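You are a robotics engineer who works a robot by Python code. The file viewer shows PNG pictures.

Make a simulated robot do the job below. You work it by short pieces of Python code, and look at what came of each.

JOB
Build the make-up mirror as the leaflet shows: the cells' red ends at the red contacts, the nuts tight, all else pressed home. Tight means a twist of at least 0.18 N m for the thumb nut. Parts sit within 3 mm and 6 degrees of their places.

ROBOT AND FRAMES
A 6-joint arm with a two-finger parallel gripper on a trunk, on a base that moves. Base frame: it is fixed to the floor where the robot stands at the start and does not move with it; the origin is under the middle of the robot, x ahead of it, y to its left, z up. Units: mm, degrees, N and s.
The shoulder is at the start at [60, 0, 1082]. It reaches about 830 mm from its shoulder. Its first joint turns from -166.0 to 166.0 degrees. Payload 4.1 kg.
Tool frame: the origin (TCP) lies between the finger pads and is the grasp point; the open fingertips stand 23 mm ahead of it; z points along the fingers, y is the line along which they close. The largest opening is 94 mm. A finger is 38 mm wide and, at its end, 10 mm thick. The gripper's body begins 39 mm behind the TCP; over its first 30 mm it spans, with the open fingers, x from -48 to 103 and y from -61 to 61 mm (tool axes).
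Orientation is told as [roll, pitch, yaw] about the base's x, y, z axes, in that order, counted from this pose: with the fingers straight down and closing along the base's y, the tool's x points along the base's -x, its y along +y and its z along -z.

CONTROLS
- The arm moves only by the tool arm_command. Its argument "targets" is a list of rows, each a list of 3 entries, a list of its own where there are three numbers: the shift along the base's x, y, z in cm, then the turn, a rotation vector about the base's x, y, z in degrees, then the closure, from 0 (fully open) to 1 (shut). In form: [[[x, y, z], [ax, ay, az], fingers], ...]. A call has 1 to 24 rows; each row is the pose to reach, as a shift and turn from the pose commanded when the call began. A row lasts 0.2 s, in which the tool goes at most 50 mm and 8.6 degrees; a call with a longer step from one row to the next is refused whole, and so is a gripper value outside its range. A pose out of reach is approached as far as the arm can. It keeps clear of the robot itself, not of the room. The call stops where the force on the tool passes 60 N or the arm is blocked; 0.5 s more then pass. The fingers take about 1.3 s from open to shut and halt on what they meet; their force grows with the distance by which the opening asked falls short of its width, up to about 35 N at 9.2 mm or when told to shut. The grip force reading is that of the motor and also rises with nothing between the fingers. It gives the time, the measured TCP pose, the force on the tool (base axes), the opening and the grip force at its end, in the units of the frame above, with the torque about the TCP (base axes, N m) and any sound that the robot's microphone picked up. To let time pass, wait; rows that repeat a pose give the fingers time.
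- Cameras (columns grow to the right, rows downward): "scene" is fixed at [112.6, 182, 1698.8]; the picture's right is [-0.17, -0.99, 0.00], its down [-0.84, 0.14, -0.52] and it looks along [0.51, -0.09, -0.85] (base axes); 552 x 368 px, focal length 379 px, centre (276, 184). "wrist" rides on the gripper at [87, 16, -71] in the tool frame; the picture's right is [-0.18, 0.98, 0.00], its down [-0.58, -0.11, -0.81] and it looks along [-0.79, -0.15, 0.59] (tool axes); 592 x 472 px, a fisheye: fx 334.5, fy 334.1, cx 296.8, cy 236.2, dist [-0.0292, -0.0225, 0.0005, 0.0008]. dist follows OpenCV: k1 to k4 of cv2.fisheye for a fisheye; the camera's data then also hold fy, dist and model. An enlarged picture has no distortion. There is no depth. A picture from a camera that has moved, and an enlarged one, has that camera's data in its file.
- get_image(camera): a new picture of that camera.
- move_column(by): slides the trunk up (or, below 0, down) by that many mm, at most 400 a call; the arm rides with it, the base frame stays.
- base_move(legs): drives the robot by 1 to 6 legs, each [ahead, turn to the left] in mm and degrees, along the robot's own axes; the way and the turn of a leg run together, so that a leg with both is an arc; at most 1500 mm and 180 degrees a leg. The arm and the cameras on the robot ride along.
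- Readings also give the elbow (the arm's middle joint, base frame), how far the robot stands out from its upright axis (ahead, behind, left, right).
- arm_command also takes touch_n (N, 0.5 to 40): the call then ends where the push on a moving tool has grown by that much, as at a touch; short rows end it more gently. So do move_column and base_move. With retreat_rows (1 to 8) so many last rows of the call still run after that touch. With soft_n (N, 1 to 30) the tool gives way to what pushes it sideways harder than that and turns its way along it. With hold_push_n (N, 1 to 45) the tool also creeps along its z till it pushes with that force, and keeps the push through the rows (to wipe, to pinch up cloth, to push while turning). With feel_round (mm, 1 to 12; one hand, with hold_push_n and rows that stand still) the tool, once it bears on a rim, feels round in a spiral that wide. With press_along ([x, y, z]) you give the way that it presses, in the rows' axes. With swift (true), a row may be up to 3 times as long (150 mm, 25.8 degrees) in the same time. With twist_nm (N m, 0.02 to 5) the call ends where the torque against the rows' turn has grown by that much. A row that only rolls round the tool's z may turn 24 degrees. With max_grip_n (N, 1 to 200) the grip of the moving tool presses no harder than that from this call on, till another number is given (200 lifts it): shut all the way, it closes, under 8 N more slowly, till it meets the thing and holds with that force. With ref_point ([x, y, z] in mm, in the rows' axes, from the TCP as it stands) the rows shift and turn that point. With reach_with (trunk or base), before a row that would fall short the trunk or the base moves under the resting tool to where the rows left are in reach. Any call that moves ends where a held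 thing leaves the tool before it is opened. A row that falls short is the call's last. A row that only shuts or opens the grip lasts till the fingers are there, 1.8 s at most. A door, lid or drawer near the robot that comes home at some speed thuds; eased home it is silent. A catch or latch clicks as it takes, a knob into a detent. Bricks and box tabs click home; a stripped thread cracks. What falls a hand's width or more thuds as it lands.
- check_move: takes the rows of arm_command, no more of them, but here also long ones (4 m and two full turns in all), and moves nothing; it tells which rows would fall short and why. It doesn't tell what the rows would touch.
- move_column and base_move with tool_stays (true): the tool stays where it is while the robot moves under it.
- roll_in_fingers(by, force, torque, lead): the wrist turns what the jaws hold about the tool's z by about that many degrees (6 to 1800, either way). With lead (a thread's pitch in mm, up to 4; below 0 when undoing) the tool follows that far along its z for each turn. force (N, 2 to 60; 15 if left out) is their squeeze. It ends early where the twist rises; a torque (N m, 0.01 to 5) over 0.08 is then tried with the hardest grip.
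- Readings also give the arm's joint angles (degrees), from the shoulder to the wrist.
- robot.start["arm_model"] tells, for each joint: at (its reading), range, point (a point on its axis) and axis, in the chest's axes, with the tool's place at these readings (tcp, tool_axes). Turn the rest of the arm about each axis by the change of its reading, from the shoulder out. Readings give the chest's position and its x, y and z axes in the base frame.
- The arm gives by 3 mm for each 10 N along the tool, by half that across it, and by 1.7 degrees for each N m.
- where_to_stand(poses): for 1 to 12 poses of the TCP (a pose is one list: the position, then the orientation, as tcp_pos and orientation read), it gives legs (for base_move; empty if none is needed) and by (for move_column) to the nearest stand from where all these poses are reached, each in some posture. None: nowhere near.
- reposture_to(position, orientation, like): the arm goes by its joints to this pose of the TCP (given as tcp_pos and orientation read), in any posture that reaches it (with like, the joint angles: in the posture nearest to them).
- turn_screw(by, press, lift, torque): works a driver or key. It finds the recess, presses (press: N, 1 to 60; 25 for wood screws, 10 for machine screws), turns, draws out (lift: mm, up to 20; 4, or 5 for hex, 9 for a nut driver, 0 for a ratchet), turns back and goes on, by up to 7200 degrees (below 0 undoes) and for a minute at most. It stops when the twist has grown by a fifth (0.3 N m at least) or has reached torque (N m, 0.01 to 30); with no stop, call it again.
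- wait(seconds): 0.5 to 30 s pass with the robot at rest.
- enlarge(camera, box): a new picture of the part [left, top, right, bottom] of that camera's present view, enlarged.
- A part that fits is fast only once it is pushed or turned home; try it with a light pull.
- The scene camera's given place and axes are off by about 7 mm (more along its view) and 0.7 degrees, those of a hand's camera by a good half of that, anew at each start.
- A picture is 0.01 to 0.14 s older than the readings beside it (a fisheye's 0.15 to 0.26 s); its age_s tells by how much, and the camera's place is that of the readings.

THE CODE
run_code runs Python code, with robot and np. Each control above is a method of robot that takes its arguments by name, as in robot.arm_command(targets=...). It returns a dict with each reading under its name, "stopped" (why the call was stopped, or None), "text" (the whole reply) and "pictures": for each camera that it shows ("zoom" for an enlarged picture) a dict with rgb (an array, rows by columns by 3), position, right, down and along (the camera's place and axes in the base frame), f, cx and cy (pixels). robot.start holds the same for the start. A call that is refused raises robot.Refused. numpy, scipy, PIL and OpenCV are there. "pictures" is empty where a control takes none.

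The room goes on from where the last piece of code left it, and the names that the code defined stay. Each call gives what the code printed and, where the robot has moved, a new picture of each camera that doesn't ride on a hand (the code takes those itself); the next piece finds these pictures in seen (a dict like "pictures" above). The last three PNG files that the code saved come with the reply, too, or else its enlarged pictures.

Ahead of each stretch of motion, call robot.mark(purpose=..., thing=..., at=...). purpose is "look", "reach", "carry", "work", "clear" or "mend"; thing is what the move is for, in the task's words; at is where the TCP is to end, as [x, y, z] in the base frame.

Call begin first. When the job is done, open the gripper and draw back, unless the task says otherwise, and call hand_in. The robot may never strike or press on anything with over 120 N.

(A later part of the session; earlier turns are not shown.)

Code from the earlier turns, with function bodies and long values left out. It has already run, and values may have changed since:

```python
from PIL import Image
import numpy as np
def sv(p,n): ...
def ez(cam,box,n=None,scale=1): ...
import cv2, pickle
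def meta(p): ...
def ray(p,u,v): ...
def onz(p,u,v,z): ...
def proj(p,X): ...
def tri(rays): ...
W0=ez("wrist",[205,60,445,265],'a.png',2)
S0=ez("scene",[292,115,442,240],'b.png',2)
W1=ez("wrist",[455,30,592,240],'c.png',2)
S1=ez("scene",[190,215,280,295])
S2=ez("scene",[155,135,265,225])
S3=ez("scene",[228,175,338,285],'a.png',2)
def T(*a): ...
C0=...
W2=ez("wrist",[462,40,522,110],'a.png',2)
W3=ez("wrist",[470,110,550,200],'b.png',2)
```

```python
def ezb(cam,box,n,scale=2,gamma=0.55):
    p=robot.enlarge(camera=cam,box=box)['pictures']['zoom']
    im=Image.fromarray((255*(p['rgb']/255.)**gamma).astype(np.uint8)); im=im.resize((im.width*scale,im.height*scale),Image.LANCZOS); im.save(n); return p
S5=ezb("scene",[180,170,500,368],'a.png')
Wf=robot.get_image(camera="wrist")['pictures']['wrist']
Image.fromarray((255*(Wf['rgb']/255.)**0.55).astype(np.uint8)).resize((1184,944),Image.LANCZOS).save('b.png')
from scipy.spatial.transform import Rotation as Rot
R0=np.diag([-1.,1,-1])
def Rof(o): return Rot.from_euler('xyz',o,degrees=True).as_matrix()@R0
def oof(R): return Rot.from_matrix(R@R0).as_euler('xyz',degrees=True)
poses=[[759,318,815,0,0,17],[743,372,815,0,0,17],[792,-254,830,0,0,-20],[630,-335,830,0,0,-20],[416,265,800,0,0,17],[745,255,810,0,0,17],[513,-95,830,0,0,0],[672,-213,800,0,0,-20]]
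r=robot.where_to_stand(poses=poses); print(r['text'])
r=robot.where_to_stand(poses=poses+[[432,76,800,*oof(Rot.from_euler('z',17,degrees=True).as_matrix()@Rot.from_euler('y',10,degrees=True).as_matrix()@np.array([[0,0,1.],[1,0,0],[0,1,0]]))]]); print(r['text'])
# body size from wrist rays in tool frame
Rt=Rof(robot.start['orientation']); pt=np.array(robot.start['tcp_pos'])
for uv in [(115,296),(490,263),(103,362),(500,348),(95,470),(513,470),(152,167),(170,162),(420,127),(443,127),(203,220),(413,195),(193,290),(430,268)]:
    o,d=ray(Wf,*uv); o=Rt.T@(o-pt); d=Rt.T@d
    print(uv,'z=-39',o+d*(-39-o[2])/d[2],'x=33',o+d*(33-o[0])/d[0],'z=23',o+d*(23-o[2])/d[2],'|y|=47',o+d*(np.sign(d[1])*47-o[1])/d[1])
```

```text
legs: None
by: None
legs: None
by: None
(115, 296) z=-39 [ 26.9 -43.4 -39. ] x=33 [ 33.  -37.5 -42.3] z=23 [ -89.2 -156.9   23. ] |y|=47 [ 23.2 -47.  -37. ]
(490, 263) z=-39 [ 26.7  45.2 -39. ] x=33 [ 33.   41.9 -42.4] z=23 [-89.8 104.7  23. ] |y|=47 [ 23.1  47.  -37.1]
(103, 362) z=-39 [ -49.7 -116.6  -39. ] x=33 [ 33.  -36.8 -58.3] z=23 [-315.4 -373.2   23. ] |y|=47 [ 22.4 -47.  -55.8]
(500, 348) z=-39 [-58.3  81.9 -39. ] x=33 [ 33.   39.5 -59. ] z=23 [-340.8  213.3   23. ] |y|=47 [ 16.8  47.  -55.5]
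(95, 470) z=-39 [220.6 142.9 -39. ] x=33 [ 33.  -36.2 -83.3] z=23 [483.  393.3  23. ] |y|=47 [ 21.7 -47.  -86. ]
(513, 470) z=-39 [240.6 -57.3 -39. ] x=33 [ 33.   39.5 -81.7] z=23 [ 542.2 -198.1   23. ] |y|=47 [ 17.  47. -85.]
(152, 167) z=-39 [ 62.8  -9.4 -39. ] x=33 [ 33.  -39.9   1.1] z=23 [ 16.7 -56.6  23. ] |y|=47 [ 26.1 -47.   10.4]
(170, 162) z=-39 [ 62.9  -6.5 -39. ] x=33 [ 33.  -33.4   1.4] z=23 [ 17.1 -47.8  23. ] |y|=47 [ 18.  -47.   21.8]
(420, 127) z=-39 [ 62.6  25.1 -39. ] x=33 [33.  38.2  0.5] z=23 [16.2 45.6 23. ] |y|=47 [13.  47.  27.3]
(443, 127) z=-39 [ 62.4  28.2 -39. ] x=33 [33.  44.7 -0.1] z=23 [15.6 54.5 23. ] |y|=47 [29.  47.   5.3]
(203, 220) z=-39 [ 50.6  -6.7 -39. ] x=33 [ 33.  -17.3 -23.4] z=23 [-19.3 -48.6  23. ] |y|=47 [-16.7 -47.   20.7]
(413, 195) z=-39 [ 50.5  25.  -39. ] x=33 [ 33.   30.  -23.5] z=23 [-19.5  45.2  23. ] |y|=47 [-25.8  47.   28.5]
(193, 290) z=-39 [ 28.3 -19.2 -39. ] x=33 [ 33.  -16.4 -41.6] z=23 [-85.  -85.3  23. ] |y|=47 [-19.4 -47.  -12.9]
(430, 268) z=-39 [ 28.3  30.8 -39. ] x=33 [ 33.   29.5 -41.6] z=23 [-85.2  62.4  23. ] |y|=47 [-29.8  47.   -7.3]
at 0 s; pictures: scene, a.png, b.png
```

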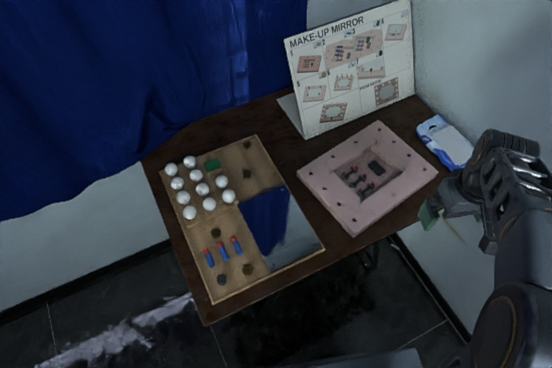

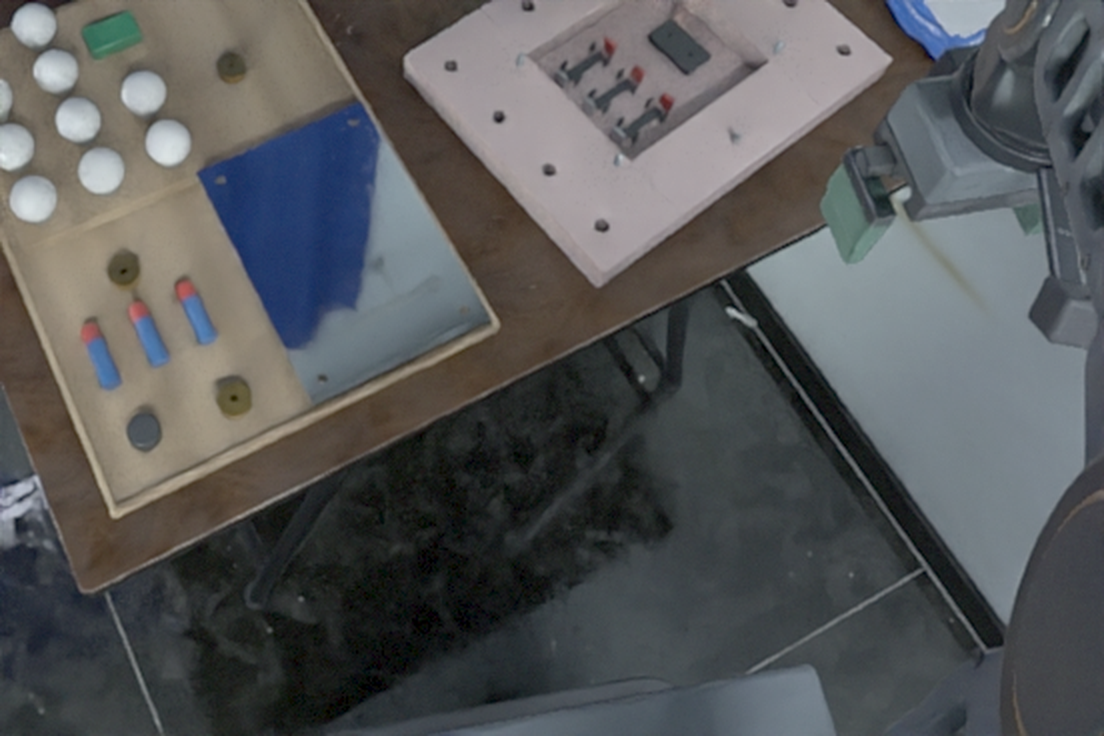

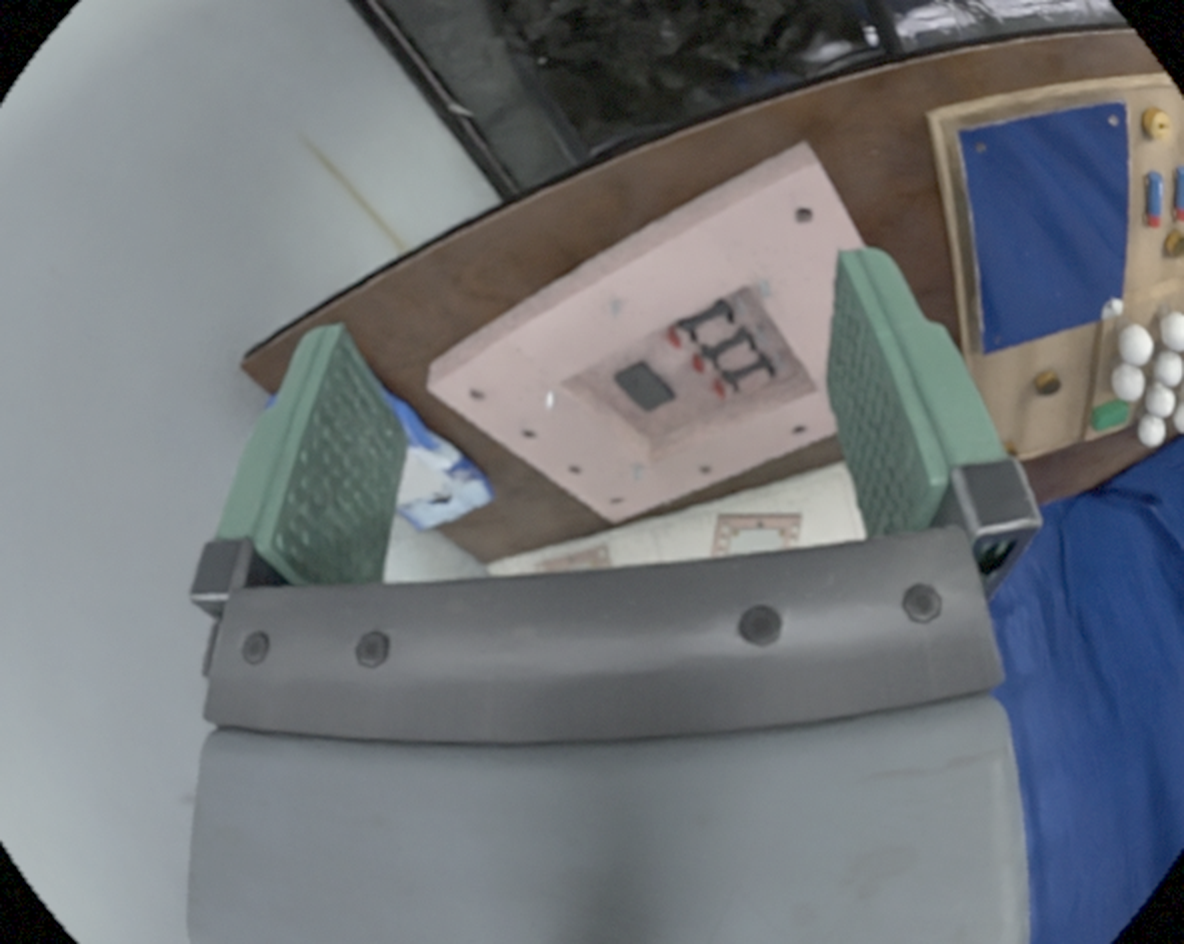

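```python
for k,uv in {'footL':(255,605),'footR':(672,392),'bar':(525,538),'wall1':(985,655),'wall2':(718,285)}.items(): print(k,onz(S5,uv[0]/2,uv[1]/2,0))
for z in (200,300,600,900): print('base',z,onz(S5,810/2,665/2,z),onz(S5,330/2,730/2,z))
print('tablecorner',onz(S5,85/2,592/2,775), onz(Wf,122,180,775), onz(Wf,245,282,775))
Sf=robot.start['pictures']['scene']
for uv in [(306,141),(414,97),(276,100),(142,160)]: print(uv,onz(Sf,*uv,775))
def wts(ps): 
    r=robot.where_to_stand(poses=ps); print(r['text'].replace('\n',' '))
wts([[745,255,810,0,0,17]])
wts([[745,255,810,0,0,17],[672,-213,800,0,0,26]])
wts([[745,255,810,0,0,17],[672,-213,800,0,0,26],[500,220,800,0,0,17],[480,293,800,0,0,17],[600,-160,800,0,0,-64]])
wts([[759,318,815,0,0,17],[743,372,815,0,0,17]])
wts([[759,318,815,0,0,17],[743,372,815,0,0,17],[683,-10,840,0,0,0],[513,-95,840,0,0,0]])
wts([[759,318,815,0,0,17],[743,372,815,0,0,17],[792,-254,840,0,0,0]])
wts([[792,-254,840,0,0,0]])
wts([[792,-254,840,0,0,0],[630,222,820,0,0,17],[630,-335,840,0,0,0]])
```

```text
footL [433.8 222.9   0. ]
footR [ 609.  -365.3    0. ]
bar [ 456.5 -124.7    0. ]
wall1 [ 229.7 -639.9    0. ]
wall2 [ 747.4 -475.4    0. ]
base 200 [ 237.6 -355.5  200. ] [261.  158.2 200. ]
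base 300 [ 229.3 -319.6  300. ] [251.1 159.8 300. ]
base 600 [ 204.2 -212.   600. ] [221.4 164.5 600. ]
base 900 [ 179.2 -104.5  900. ] [191.7 169.3 900. ]
tablecorner [314.6 316.  775. ] [ 576.8 -540.7  775. ] [ 948.7 -433.4  775. ]
(306, 141) [806.  -28.6 775. ]
(414, 97) [ 926.3 -420.5  775. ]
(276, 100) [989.5  33.7 775. ]
(142, 160) [817.7 466.6 775. ]
legs: [[0.0, -14.0], [309.2, 0.0], [0.0, -1.0]] by: 0.0
legs: [[0.0, -14.0], [309.2, 0.0], [0.0, -1.0]] by: 0.0
legs: [[0.0, -14.0], [309.2, 0.0], [0.0, -1.0]] by: 0.0
legs: [[0.0, 66.8], [571.2, 0.0], [0.0, -66.8]] by: 0.0
legs: [[0.0, 56.3], [270.4, 0.0], [0.0, -56.3]] by: 0.0
legs: [[0.0, -14.0], [309.2, 0.0], [0.0, -1.0]] by: 0.0
legs: [[0.0, -33.7], [270.4, 0.0], [0.0, 33.7]] by: 0.0
legs: [[0.0, -33.7], [270.4, 0.0], [0.0, 33.7]] by: 0.0
at 0 s; pictures: scene
```

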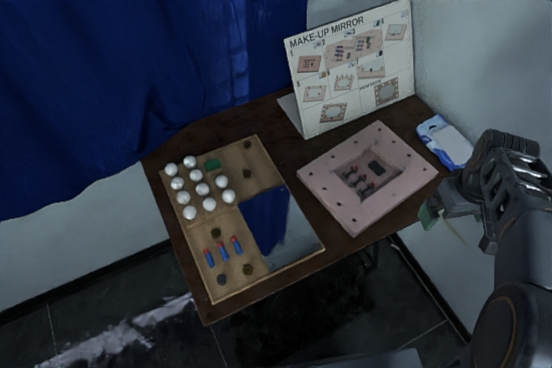

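```python
from scipy.optimize import least_squares
AM=robot.start['arm_model']; JI=[0,1,3,4,5,6]
def fk(q):
    R=np.eye(3); t=np.zeros(3); pts=[]
    for k,i in enumerate(JI):
        ax=np.array(AM['axis'][i]); ax=ax/np.linalg.norm(ax); p=np.array(AM['point'][i])
        pts.append(R@p+t)
        Ri=Rot.from_rotvec(ax*np.radians(q[k]-AM['at'][i])).as_matrix()
        t=R@(p-Ri@p)+t; R=R@Ri
    return R@np.array(AM['tcp'])+t, R@np.array(AM['tool_axes']).T, pts
LO=np.array([AM['range'][i][0] for i in JI]);HI=np.array([AM['range'][i][1] for i in JI])
def Rz(a): return Rot.from_euler('z',a,degrees=True).as_matrix()
def ik(P,R,chest,head,q0):
    Pc=Rz(-head)@(np.array(P,float)-chest); Rc=Rz(-head)@R
    def f(q):
        p,r,_=fk(q); return np.r_[p-Pc,200*Rot.from_matrix(r@Rc.T).as_rotvec()]
    s=least_squares(f,np.clip(q0,LO+.1,HI-.1),bounds=(LO,HI)); return s.x,np.linalg.norm(s.fun)
TH=17.3
def ab(a,b,z=0): return Rz(TH)@np.array([a,b,z],float)
def toab(P): return Rz(-TH)@np.array(P,float)
def Rdown(yaw): return Rz(yaw)@R0
def Rside(az,tilt,ydown=True):
    z=np.array([np.cos(np.radians(tilt)),0,-np.sin(np.radians(tilt))]); up=np.array([np.sin(np.radians(tilt)),0,np.cos(np.radians(tilt))])
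    y=-up if ydown else up
    return Rz(az)@np.c_[np.cross(y,z),y,z]
ch=ab(185,-50,1082); print(ch)
tests={'cell':([480,293,805],Rdown(17)),'hold':([600,-160,805],Rdown(-64)),'mod':([745,255,815],Rdown(-73)),'sock':([672,-213,815],Rdown(26)),'nut1':([429,199,805],Rdown(17)),'nut4':([800,185,805],Rdown(17)),
'bulb':([743,372,830],Rdown(17)),'bulbup':([743,372,890],Rdown(17)),'hBR':([792,-254,850],Rdown(0)),'hBRup':([792,-254,890],Rdown(0)),'hFR':([630,-335,850],Rdown(0)),'hFL':([513,-95,850],Rdown(0)),
'mpickD':(ab(520,14,828),Rside(-73,14)),'mpickU':(ab(520,14,828),Rside(-73,14,False)),'mplaceD':([600,-205,843],Rside(26,15)),'mplaceU':([600,-205,843],Rside(26,15,False))}
for k,(P,R) in tests.items():
    seeds=[[0,40,90,0,50,0]] if k[0:2]!='mp' else [[0,50,110,s,w,r] for s in(-90,0,90) for w in (-80,80) for r in (-90,90)]
    out=[]
    for q0 in seeds:
        q,e=ik(P,R,ch,TH,np.array(q0,float))
        if e<1 and not any(np.abs(q-o).max()<2 for o in out): out.append(q)
    print(k,out if out else ('FAIL',q,e))
```

```text
[ 191.5    7.3 1082. ]
cell [array([-31.9,  40.2, 124.3,  -0. ,  15.4,  32.2])]
hold [array([ 45.1,  43.6, 115.2,   0. ,  21.2,  36.2])]
mod [array([-7.5, 59.4, 76.7, -0. , 43.9, 97.9])]
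sock [array([ 46.7,  51.1,  94.6,  -0. ,  34.3, -55.4])]
nut1 [array([-26.7,  34.7, 144.2,  -0. ,   1.1,  27. ])]
nut4 [array([ 1.1, 65.3, 66.5,  0. , 48.2, -0.8])]
bulb [array([-17.8,  68.3,  55.4,  -0. ,  56.3,  18.1])]
bulbup [array([-17.8,  61.6,  57.5,  -0. ,  60.9,  18.1])]
hBR [array([ 44.5,  67.6,  53. ,  -0. ,  59.4, -27.2])]
hBRup [array([ 44.5,  63.3,  54.2,  -0. ,  62.5, -27.2])]
hFR [array([ 60.7,  51.6,  85.1,  -0. ,  43.3, -43.4])]
hFL [array([ 41.8,  26.7, 139.1,   0. ,  14.2, -24.5])]
mpickD [array([-40.5,  61. , 112.8, -48.2,  80.1,  85.2]), array([-40.5,  61. , 112.8, 131.8, -80.1, -94.7])]
mpickU [array([-40.5,  61. , 112.8, -48.2,  80.1, -94.8]), array([-40.5,  61. , 112.8, 131.8, -80.1,  85.3])]
mplaceD [array([ 74.4,  57.7, 114.7, -85.1, -74.2, -82.2]), array([ 74.4,  57.7, 114.7,  94.9,  74.2,  97.8])]
mplaceU [array([ 74.4,  57.7, 114.7, -85.1, -74.2,  97.8]), array([ 74.4,  57.7, 114.7,  94.9,  74.2, -82.2])]
at 0 s; pictures: none, as the robot has not moved
```

```python
def plane(p,a,b):
    o,d1=ray(p,a[0]/2,a[1]/2);_,d2=ray(p,b[0]/2,b[1]/2);n=np.cross(d1,d2);return o,n/np.linalg.norm(n)
o,n=plane(S5,(420,708),(800,666))
for uv in [(20,375),(200,315),(400,235),(480,160),(540,20),(10,335),(400,210)]:
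    o2,d=ray(W1,uv[0]/2,uv[1]/2); print(uv,o2+d*((o-o2)@n)/(d@n), onz(W1,uv[0]/2,uv[1]/2,250))
def drive(legs,s=(-3.1,-0.1,0.)):
    x,y,h=s; out=[]
    for L,A in legs:
        for i in range(50):
            hm=np.radians(h+A/100); x+=L/50*np.cos(hm); y+=L/50*np.sin(hm); h+=A/50; out.append((x,y,h))
    return np.array(out)
goal=ab(172,-60)
s=least_squares(lambda v: drive([[v[0],v[1]],[v[2],TH-v[1]]])[-1,:2].tolist()-goal[:2] if False else np.r_[drive([[v[0],v[1]],[v[2],TH-v[1]]])[-1,:2]-goal[:2],0.1*(v[0]-v[2])],[90,-10,90]); print(s.x)
legs=[[s.x[0],s.x[1]],[s.x[2],TH-s.x[1]]]
pa=drive(legs)
for foot in [(434,223),(609,-365)]:
    print([ (Rz(-h)[:2,:2]@(np.array(foot)-[x,y])).round(0).tolist() for x,y,h in pa[[49,60,70,80,90,99]]])
ch=ab(172,-60,1030)
for k,(P,R) in tests.items():
    seeds=[[0,40,90,0,50,0]] if k[0:2]!='mp' else [[0,50,110,s,-80,r] for s in(-90,0,90) for r in (-90,90)]
    out=[]
    for q0 in seeds:
        q,e=ik(P,R,ch,TH,np.array(q0,float))
        if e<1 and not any(np.abs(q-o).max()<2 for o in out): out.append(q)
    print(k,out if out else ('FAIL',q,e))
```

```text
(20, 375) [ 258.9 -167.9  121.1] [ 262.5 -170.1  250. ]
(200, 315) [260.9  -0.3 207.1] [262.2  -8.7 250. ]
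(400, 235) [257.9 127.1 314.5] [255.6 151.2 250. ]
(480, 160) [245.3 124.3 429.9] [234.6 201.6 250. ]
(540, 20) [225.5  71.  580.4] [189.1 219.8 250. ]
(10, 335) [ 242.  -175.7  272.5] [ 240.9 -175.5  250. ]
(400, 210) [250.2 102.6 370.7] [244.4 147.3 250. ]
[ 93.5 -12.3  93.5]
[[287.0, 301.0], [298.0, 268.0], [306.0, 237.0], [310.0, 205.0], [311.0, 173.0], [309.0, 144.0]]
[[583.0, -236.0], [532.0, -299.0], [480.0, -352.0], [422.0, -398.0], [360.0, -439.0], [301.0, -470.0]]
cell [array([-32.1,  32.5, 123.2,   0. ,  24.4,  32.4])]
hold [array([ 42.8,  35.5, 116.8,   0. ,  27.7,  38.5])]
mod [array([-8.4, 55.4, 73.9, -0. , 50.7, 98.7])]
sock [array([ 44.8,  44.4,  95.9,   0. ,  39.7, -53.4])]
nut1 [array([-27.3,  23.3, 143.9,  -0. ,  12.8,  27.6])]
nut4 [array([ 0.1, 61.4, 64.1,  0. , 54.6,  0.2])]
bulb [array([-18.3,  66.4,  49.6,  -0. ,  64. ,  18.6])]
bulbup [array([-18.3,  61. ,  49.2,   0. ,  69.8,  18.6])]
hBR [array([ 43. ,  62.8,  53. ,  -0. ,  64.2, -25.7])]
hBRup [array([ 43. ,  59.3,  52.4,   0. ,  68.2, -25.7])]
hFR [array([ 58.9,  45.2,  86.6,  -0. ,  48.2, -41.6])]
hFL [array([ 38.6,  16.3, 139.5,   0. ,  24.2, -21.3])]
mpickD [array([-40.4,  52.5, 114.8, -47.7,  84.5,  80.3]), array([-40.4,  52.5, 114.8, 132.4, -84.5, -99.7])]
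mpickU [array([-40.4,  52.5, 114.8, -47.7,  84.5, -99.7]), array([-40.4,  52.5, 114.8, 132.4, -84.5,  80.3])]
mplaceD [array([ 71.9,  48. , 120.7, -83.8, -73.5, -78.4]), array([ 71.9,  48. , 120.7,  96.2,  73.5, 101.6])]
mplaceU [array([ 71.9,  48. , 120.7, -83.8, -73.5, 101.6]), array([ 71.9,  48. , 120.7,  96.2,  73.5, -78.4])]
at 0 s; pictures: none, as the robot has not moved
```

```python
robot.mark(purpose="reach",thing="cells, from a stand square to the table",at=[600,-85,1028])
r=robot.base_move(legs=[[93.5,-12.3],[93.5,29.6]]); print(r['text'])
r=robot.move_column(by=-50); print(r['text'])
Wa=robot.get_image(camera="wrist")['pictures']['wrist']; sv(Wa,'a.png')
```

```text
time_s: 2.8
tcp_pos: [602.4, -82.0, 1077.1]
orientation: [0.0, 0.0, 17.7]
ft_force: [-0.3, -0.7, -0.1]
ft_torque: [-0.01, -0.01, 0.0]
finger_gap: 94.1
grip_force: 0.1
joint angles: [32.4, 4.8, 0.0, 115.0, 0.0, 60.3, -32.3]
elbow: [306.0, -5.6, 1390.0]
trunk travel left (down, up): [-512.0, 78.0]
robot x, y, heading: [186.2, -8.5, 18.0]
stands out: [429.0, 258.0, 273.0, 268.0]
chest position: [185.8, -5.9, 1082.2]
chest axes: [[0.9524, 0.3048, 0.0], [-0.3048, 0.9524, 0.0001], [0.0, -0.0001, 1.0]]
time_s: 4.0
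tcp_pos: [603.0, -82.2, 1027.0]
orientation: [0.0, 0.0, 17.7]
ft_force: [-0.3, -0.2, 0.5]
ft_torque: [0.0, 0.03, 0.01]
finger_gap: 94.1
grip_force: 0.1
joint angles: [32.4, 4.9, 0.0, 115.1, 0.0, 60.1, -32.4]
elbow: [300.1, -4.5, 1344.4]
trunk travel left (down, up): [-462.0, 128.0]
robot x, y, heading: [186.1, -8.6, 18.0]
stands out: [429.0, 258.0, 273.0, 268.0]
chest position: [184.5, -6.0, 1033.5]
chest axes: [[0.9528, 0.3036, 0.0], [-0.3036, 0.9528, 0.0], [0.0, 0.0, 1.0]]
at 4 s; pictures: scene, a.png
```

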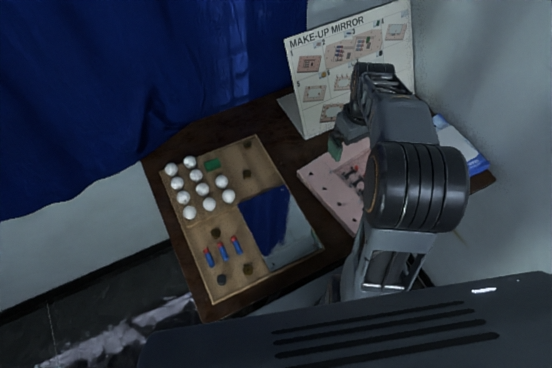

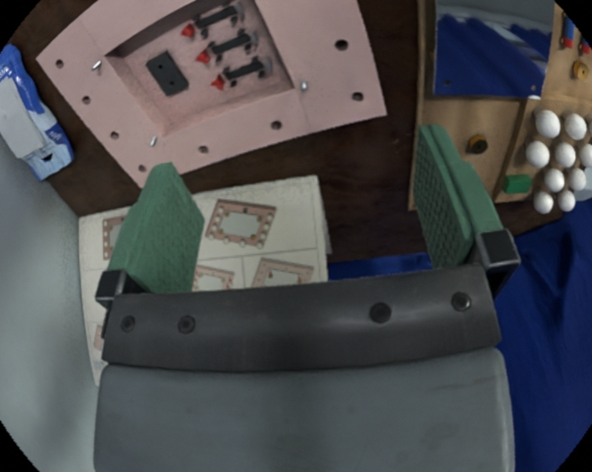

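```python
PIC={'S0':S0,'S1':S1,'S2':S2,'S3':S3,'W0':W0,'W1':W1,'W2':W2,'W3':W3}
def Z(name,cam,box,f=None,gamma=0.75,scale=2):
    p=robot.enlarge(camera=cam,box=[int(round(b)) for b in box])['pictures']['zoom']; p=dict(p); p['cam']=cam; PIC[name]=p
    if f:
        im=Image.fromarray((255*(p['rgb']/255.)**gamma).astype(np.uint8)); im=im.resize((int(im.width*scale),int(im.height*scale)),Image.LANCZOS); im.save(f)
    return p
for k in PIC: PIC[k]=dict(PIC[k]); PIC[k]['cam']='scene' if k[0]=='S' else 'wrist'
Z('A0','wrist',[30,0,390,200],'a.png'); Z('A1','wrist',[135,0,315,115],'b.png'); Z('A2','wrist',[430,10,592,220],'c.png')
```

```text
at 4 s; pictures: a.png, b.png, c.png
```

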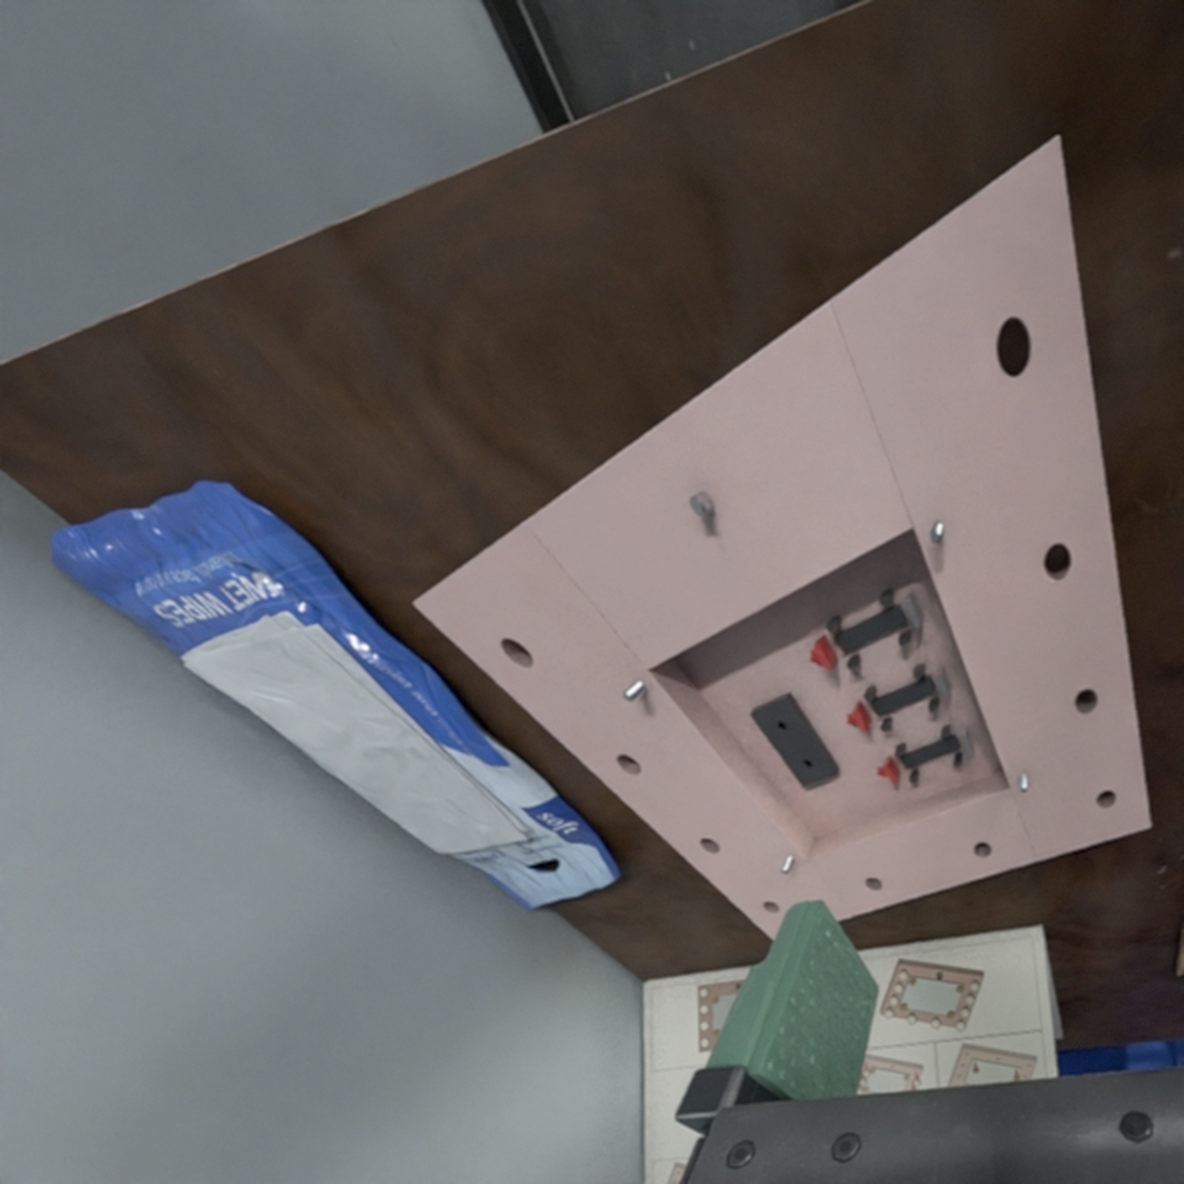

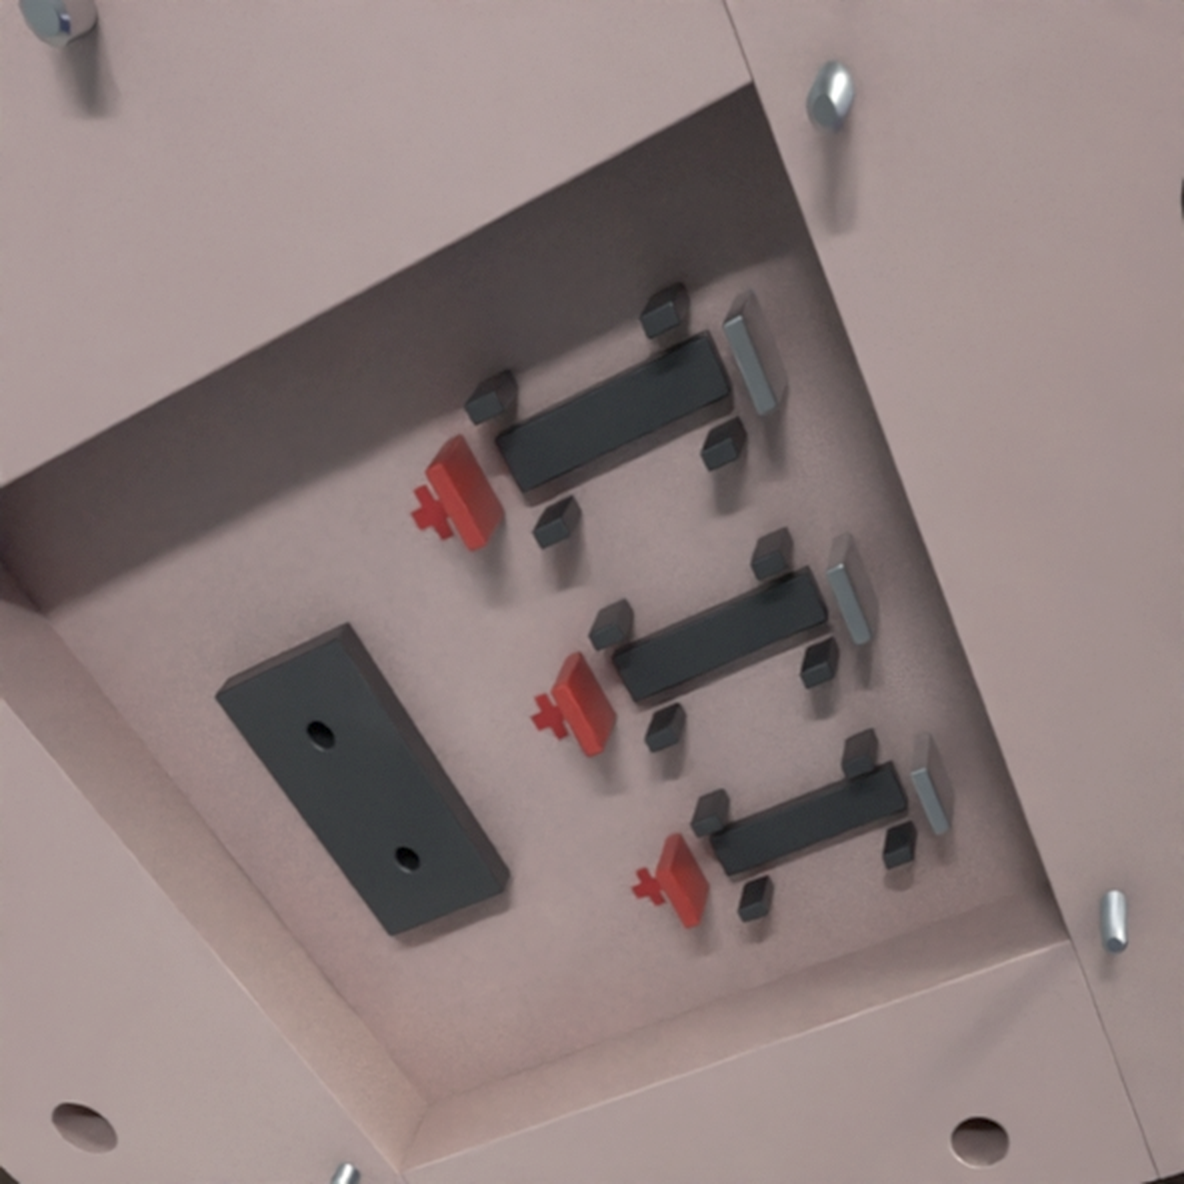

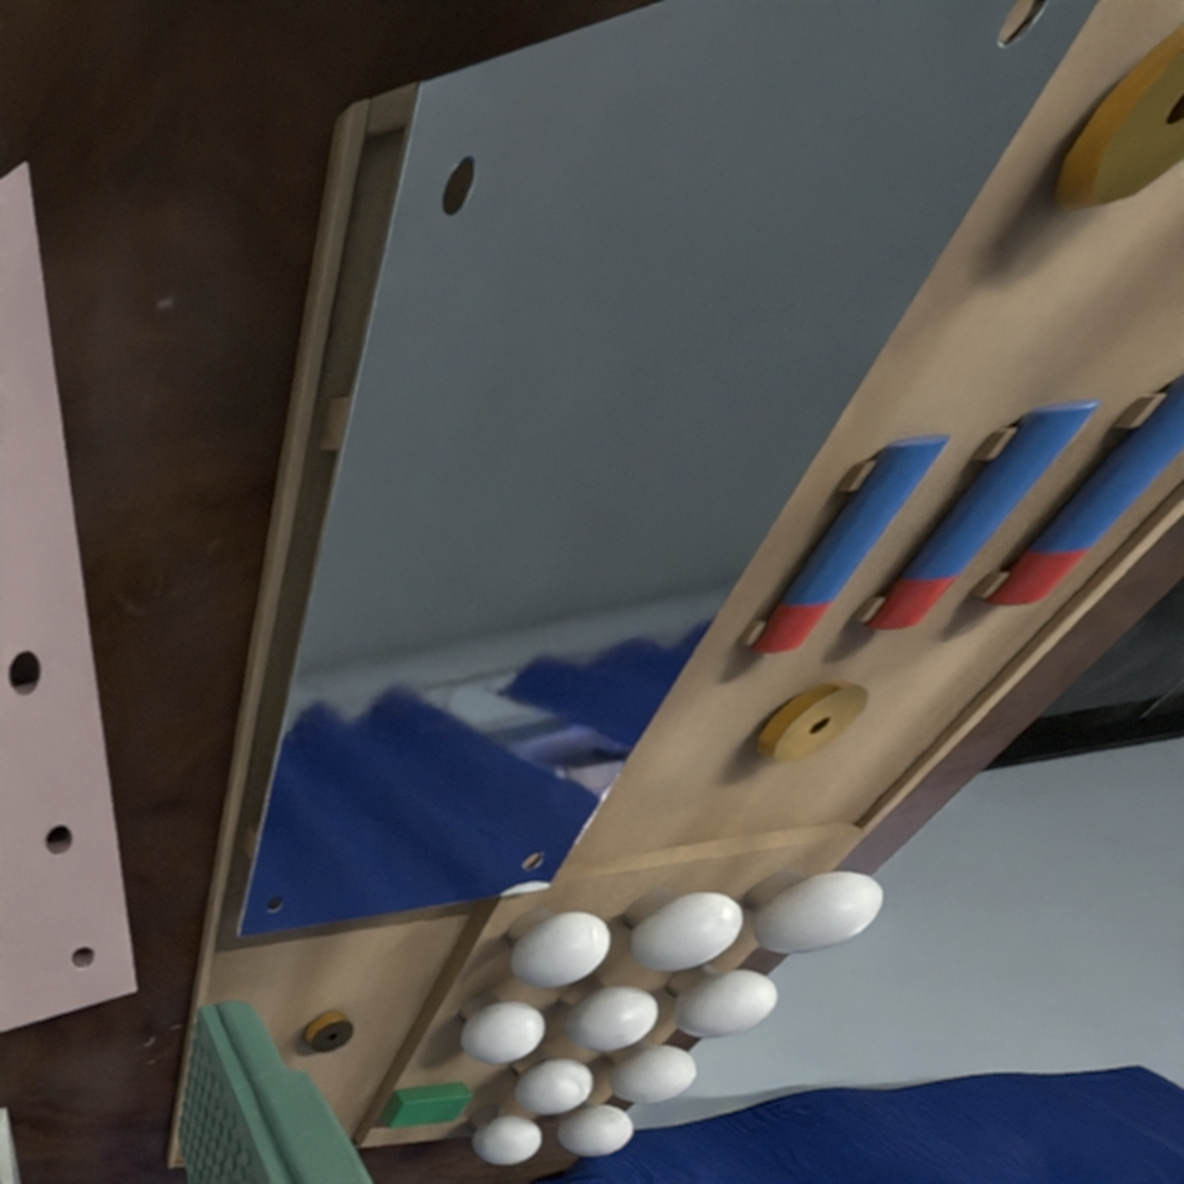

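```python
from scipy.ndimage import map_coordinates, gaussian_filter
from scipy.optimize import minimize
CAL={'scene':np.zeros(6),'wrist':np.zeros(6)}
def cor(p,c=None):
    c=CAL[p['cam']] if c is None else c
    Rc=np.c_[p['right'],p['down'],p['along']]; u,_,vt=np.linalg.svd(Rc); Rc=u@vt
    q=dict(p); q['position']=np.array(p['position'])+Rc@c[:3]; Rn=Rc@Rot.from_rotvec(np.radians(c[3:])).as_matrix()
    q['right'],q['down'],q['along']=Rn.T; return q
def projN(p,X):
    X=np.array(X,float)-p['position']; w=X@p['along']
    return np.stack([p['cx']+p['f']*(X@p['right'])/w,p['cy']+p['f']*(X@p['down'])/w],-1)
def samp(img,uv): return map_coordinates(img,[uv[...,1]-.5,uv[...,0]-.5],order=1,mode='nearest')
def circ(name,uv,z,r0,dr=0.25,sc=2):
    p=cor(PIC[name]); g=[gaussian_filter(p['rgb'][...,i].astype(float),0.6) for i in range(3)]
    c0=onz(p,uv[0]/sc,uv[1]/sc,z); an=np.linspace(0,2*np.pi,72,endpoint=False); e=np.c_[np.cos(an),np.sin(an),0*an]
    mmpp=np.linalg.norm(c0-p['position'])/p['f']; d=max(0.6*mmpp,0.1)
    def f(v):
        c=np.array([v[0],v[1],z]); a=projN(p,c+(v[2]+d)*e); b=projN(p,c+(v[2]-d)*e)
        return -np.mean(np.sqrt(np.sqrt(sum((samp(x,a)-samp(x,b))**2 for x in g))))
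    best=min(([c0[0]+i,c0[1]+j,r0*k] for i in np.arange(-1,1.1,.5) for j in np.arange(-1,1.1,.5) for k in (1-dr/2,1-dr/4,1,1+dr/4,1+dr/2)),key=f)
    s=minimize(f,best,method='Nelder-Mead',options=dict(initial_simplex=np.array(best)+np.r_[np.zeros((1,3)),.3*np.eye(3)],xatol=.01,fatol=1e-4))
    return projN(p,np.array([s.x[0],s.x[1],z])),s.x[2]
OBS={}
def ob(name,k,uv,sig=0.7,sc=2): OBS[(name,k)]=(np.array(uv,float)/sc,sig)
def obc(name,k,uv,z,r0):
    c,r=circ(name,uv,z,r0); OBS[(name,k)]=(c,0.35); print(name,k,(2*c-np.array(uv)).round(1),round(r,2),end=' | ')
H={'S0':{'hFL':(478,619),'hL2':(388,523),'hL3':(302,433),'hBL':(221,345),'hB2':(352,243),'hB3':(486,158),'hBR':(626,85),'hR3':(710,159),'hR2':(799,237),'hFR':(891,318)},
'W0':{'hFL':(912,392),'hFR':(194,812),'hR2':(305,896),'hR3':(400,968),'hBR':(484,1031),'hB3':(670,966),'hB2':(874,882)},
'A0':{'hFL':(1014,346),'hL2':(1057,561),'hL3':(1086,700),'hBL':(1106,798),'hB2':(983,849),'hB3':(874,883),'hBR':(771,906),'hR3':(710,845),'hR2':(629,763),'hFR':(517,653)},
'A1':{'hB2':(980,1141),'hB3':(84,1127)},'A2':{'hL2':(24,672),'hL3':(59,839),'hBL':(83,957)},'S3':{'hFL':(1029,301),'hL2':(927,193),'hL3':(830,90)}}
for n,d in H.items():
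    for k,uv in d.items(): obc(n,k,uv,803,5.3)
    print()
M={'S3':{'mFL':(488,598),'mFR':(763,466),'mBR':(548,102),'mBL':(290,213)},'W2':{'mFR':(467,680)},'W3':{'mBR':(333,814),'mBL':(1139,563)},'W1':{'mFL':(696,709)},'A2':{'mFR':(459,185),'mBR':(275,904),'mBL':(533,860)}}
for n,d in M.items():
    for k,uv in d.items(): obc(n,k,uv,799,3.4)
    print()
for k,(a,b) in C0.items():
    if k[0]!='h': ob('S0',k,a,1); ob('W0',k,b,1)
for k,uv in {'cFL':(1060,135),'cFR':(413,602),'vFL':(913,529),'vFR':(649,669),'vBL':(1009,788),'vBR':(809,853),'m1':(781,725),'m2':(807,763)}.items(): ob('A0',k,uv,1)
for k,uv in {'vFL':(753,82),'vBL':(1071,939),'vBR':(401,1170),'m1':(320,735),'m2':(407,858)}.items(): ob('A1',k,uv,1)
ob('S1','n1',(670,508));ob('W1','n1',(835,670));ob('S1','n2',(375,166));ob('W1','n2',(787,877));ob('A2','n2',(820,725));ob('S2','n3',(854,316));ob('W3','n3',(629,1003));ob('A2','n3',(333,1037))
PT={}
def BA(verbose=True):
    keys=sorted({k for _,k in OBS}); keys=[k for k in keys if sum(1 for (n,kk) in OBS if kk==k)>=2]
    for k in keys:
        if k not in PT: PT[k]=tri([ray(cor(PIC[n]),*OBS[(n,kk)][0]) for n,kk in OBS if kk==k])[0]
    names=sorted({n for n,_ in OBS}); idx={k:i for i,k in enumerate(keys)}
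    grp={n:[k for nn,k in OBS if nn==n and k in idx] for n in names}; names=[n for n in names if grp[n]]
    st=sorted({n[0] for n in names if n[0]!='S'})
    def f(v,split=False):
        X=v[12+6*len(st):].reshape(-1,3); out=[v[:3]/6,v[3:6]/.6,v[6:9]/3.5,v[9:12]/.4]; det={}
        for i,s in enumerate(st):
            w=v[12+6*i:18+6*i]; out.append(w/np.array([.3,.3,.3,.06,.06,.06]))
        for n in names:
            c=v[:6] if n[0]=='S' else v[6:12]+v[12+6*st.index(n[0]):18+6*st.index(n[0])]
            p=cor(PIC[n],c); e=projN(p,X[[idx[k] for k in grp[n]]])-np.array([OBS[(n,k)][0] for k in grp[n]])
            det[n]=e; out.append((e/np.array([OBS[(n,k)][1] for k in grp[n]])[:,None]).ravel())
        hs=[X[idx[k],2] for k in keys if k in TOP]; out.append((np.array(hs)-np.mean(hs))/.15)
        hs=[X[idx[k],2] for k in keys if k in ('mFL','mFR','mBL','mBR')]; out.append((np.array(hs)-np.mean(hs))/.15)
        return det if split else np.concatenate(out)
    v0=np.r_[CAL['scene'],CAL['wrist'],np.zeros(6*len(st)),np.ravel([PT[k] for k in keys])]
    s=least_squares(f,v0,loss='soft_l1',f_scale=2.,x_scale='jac',max_nfev=40); v=s.x
    CAL['scene']=v[:6];CAL['wrist']=v[6:12]
    for k in keys: PT[k]=v[12+6*len(st):].reshape(-1,3)[idx[k]]
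    cov=np.linalg.inv(s.jac.T@s.jac)
    if verbose:
        print('scene',np.round(v[:6],2).tolist(),'wrist',np.round(v[6:12],2).tolist(),'sd',np.sqrt(np.diag(cov))[6:12].round(2).tolist())
        for i,s_ in enumerate(st): print(s_,v[12+6*i:18+6*i].round(2).tolist(),end=' ')
        print({n:round(float(np.sqrt((e**2).mean())),2) for n,e in f(v,True).items()})
TOP={'hFL','hL2','hL3','hBL','hB2','hB3','hBR','hR3','hR2','hFR','vFL','vFR','vBL','vBR','cFL','cFR','cBR'}
BA()
for k in PT: print(k,PT[k])
Z('A3','wrist',[95,0,175,40],'a.png')
```

```text
S0 hFL [-0.3  0.3] 5.78 | S0 hL2 [0.2 0.5] 5.99 | S0 hL3 [0.2 0. ] 5.82 | S0 hBL [-0.3  1.5] 5.59 | S0 hB2 [0.3 1. ] 6.08 | S0 hB3 [1.  0.4] 5.77 | S0 hBR [-0.1  0.1] 5.88 | S0 hR3 [-0.1  1.4] 5.81 | S0 hR2 [-0.4  0.6] 5.94 | S0 hFR [-0.1  0.9] 6.06 | 
W0 hFL [-0.   0.9] 6.2 | W0 hFR [0.7 0.9] 6.23 | W0 hR2 [0.2 0.1] 6.0 | W0 hR3 [0.5 0.3] 6.1 | W0 hBR [0.1 0.3] 5.93 | W0 hB3 [0.3 0.4] 5.79 | W0 hB2 [0.1 1.1] 6.04 | 
A0 hFL [-0.3  2. ] 6.14 | A0 hL2 [0.7 0.8] 5.97 | A0 hL3 [0.2 1.4] 5.96 | A0 hBL [0.5 1.1] 5.85 | A0 hB2 [-0.4  0.6] 6.05 | A0 hB3 [-0.  1.] 5.9 | A0 hBR [0.3 0.9] 5.58 | A0 hR3 [0.1 0.5] 5.95 | A0 hR2 [0.3 1.8] 6.09 | A0 hFR [ 0.3 -0. ] 6.14 | 
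A1 hB2 [0.2 0.8] 6.24 | A1 hB3 [0.9 1.3] 6.27 | 
A2 hL2 [0.9 1.4] 6.08 | A2 hL3 [-0.  1.] 5.96 | A2 hBL [0.  0.5] 5.84 | 
S3 hFL [0.4 1.2] 5.94 | S3 hL2 [0.7 0.6] 5.88 | S3 hL3 [0.3 0.3] 5.93 | 
S3 mFL [0.9 0.7] 3.37 | S3 mFR [ 0.4 -0.7] 3.12 | S3 mBR [ 0.4 -2. ] 3.42 | S3 mBL [ 0.  -0.2] 3.8 | 
W2 mFR [-1.   1.5] 3.84 | 
W3 mBR [-1.9 -1.1] 3.18 | W3 mBL [ 6.9 -3.8] 2.76 | 
W1 mFL [-0.9  1.3] 3.84 | 
A2 mFR [-0.9  2.5] 3.41 | A2 mBR [-0.4 -0.7] 2.95 | A2 mBL [-3.7  0.7] 2.54 | 
scene [-0.72, -2.19, 0.64, 0.01, 0.19, -0.16] wrist [0.42, -1.7, -2.07, -0.04, 0.23, -0.09] sd [3.05, 3.06, 3.19, 0.1, 0.2, 0.16]
A [-0.47, 0.11, -0.21, -0.03, 0.03, -0.06] W [0.42, -0.15, 0.11, 0.03, 0.03, 0.05] {'A0': 1.61, 'A1': 70.95, 'A2': 0.76, 'S0': 2.16, 'S1': 0.13, 'S2': 0.21, 'S3': 0.4, 'W0': 1.97, 'W1': 0.37, 'W2': 0.1, 'W3': 0.27}
cBR [ 828.9 -261.5  808.2]
cFL [471.1 -86.2 808.2]
cFLb [470.6 -86.8 782.6]
cFR [ 615.3 -369.6  808.2]
hB2 [716.3 -89.7 808.2]
hB3 [ 740.6 -170.2  808.3]
hBL [668.5 -13.4 808.2]
hBR [ 790.7 -253.2  808.2]
hFL [509.  -94.9 808.2]
hFR [ 631.1 -334.7  808.2]
hL2 [562.1 -67.8 808.2]
hL3 [615.3 -40.6 808.2]
hR2 [ 684.3 -307.4  808.2]
hR3 [ 737.3 -280.2  808.2]
m1 [ 658.6 -217.2  789.5]
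m2 [ 679.7 -206.2  789.8]
mBL [595.2 184.8 807.3]
mBR [629.4  73.7 807.2]
mFL [426.3 132.1 807.2]
mFR [460.1  22.  807.3]
n1 [425.5 196.2 796.5]
n2 [537.1 265.4 796.5]
n3 [706.6 162.5 795.6]
vBL [669.  -76.2 808.2]
vBR [ 739.6 -215.3  808.2]
vFL [ 559.4 -132.2  808.2]
vFR [ 630.3 -271.5  808.2]
at 4 s; pictures: a.png
```

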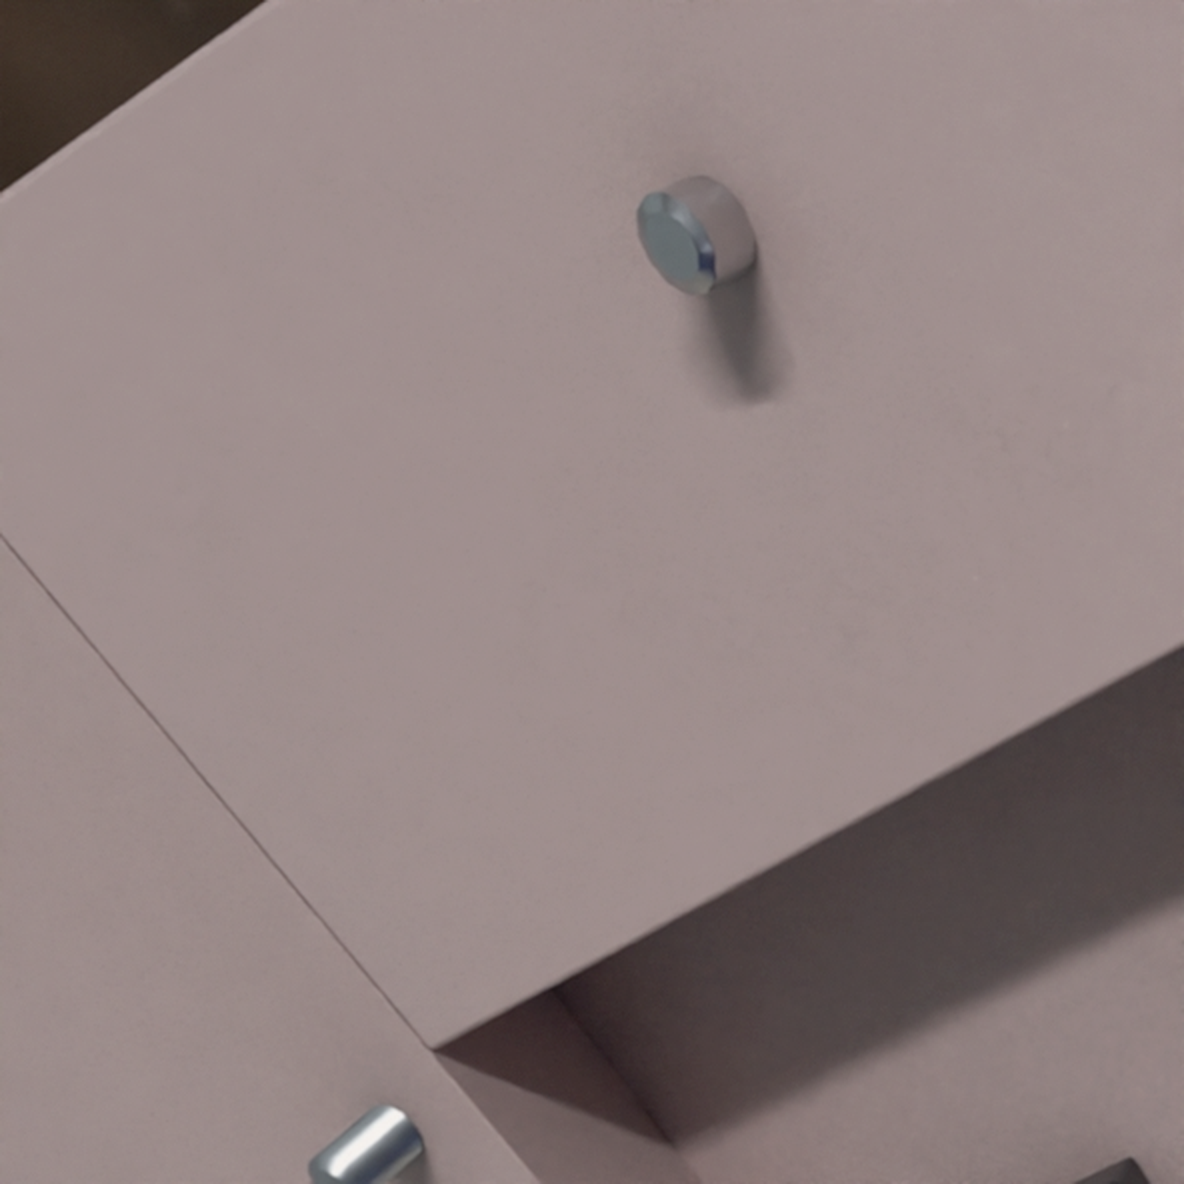

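```python
OBS[('A1','hR3')]=OBS.pop(('A1','hB3')); PT.pop('hB3')
for k in [('W3','mBL'),('A2','mBL')]: OBS.pop(k)
ob('W3','mBL',(1139,563),1.5); ob('A2','mBL',(533,860),1)
BA()
Z('AFl','wrist',[105,150,225,300],'a.png'); Z('AFr','wrist',[395,110,515,275],'b.png')
for k in PT: print(k,PT[k],end='; ')
```

```text
scene [-0.69, -1.7, -0.73, -0.01, 0.18, -0.34] wrist [-1.54, -1.98, -1.8, -0.0, 0.45, -0.15] sd [3.13, 3.09, 3.18, 0.1, 0.2, 0.16]
A [-0.06, 0.08, -0.03, -0.01, 0.01, -0.01] W [0.04, -0.09, 0.02, 0.01, 0.0, 0.01] {'A0': 0.53, 'A1': 0.33, 'A2': 0.21, 'S0': 0.47, 'S1': 0.11, 'S2': 0.24, 'S3': 0.25, 'W0': 0.34, 'W1': 0.45, 'W2': 0.04, 'W3': 0.39}
cBR [ 830.5 -261.8  806.6]; cFL [470.9 -87.2 806.6]; cFLb [470.5 -87.7 781. ]; cFR [ 616.5 -370.9  806.6]; hB2 [716.9 -90.  806.6]; hBL [668.8 -13.6 806.6]; hBR [ 792.  -253.6  806.6]; hFL [509.  -95.8 806.6]; hFR [ 632.3 -335.9  806.6]; hL2 [562.3 -68.4 806.6]; hL3 [615.5 -41.  806.6]; hR2 [ 685.6 -308.4  806.6]; hR3 [ 738.7 -280.9  806.6]; m1 [ 659.2 -217.8  788.4]; m2 [ 680.2 -206.7  788.7]; mBL [595.  184.6 805.8]; mBR [629.3  73.9 805.7]; mFL [425.2 131.8 805.8]; mFR [459.6  21.5 805.8]; n1 [424.2 196.  795.6]; n2 [536.  265.6 795.4]; n3 [706.  163.  794.6]; vBL [669.5 -76.6 806.6]; vBR [ 740.5 -215.9  806.6]; vFL [ 559.7 -133.1  806.6]; vFR [ 631.3 -272.6  806.6]; hB3 [ 757.6 -169.7  806.6];
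at 4 s; pictures: a.png, b.png
```

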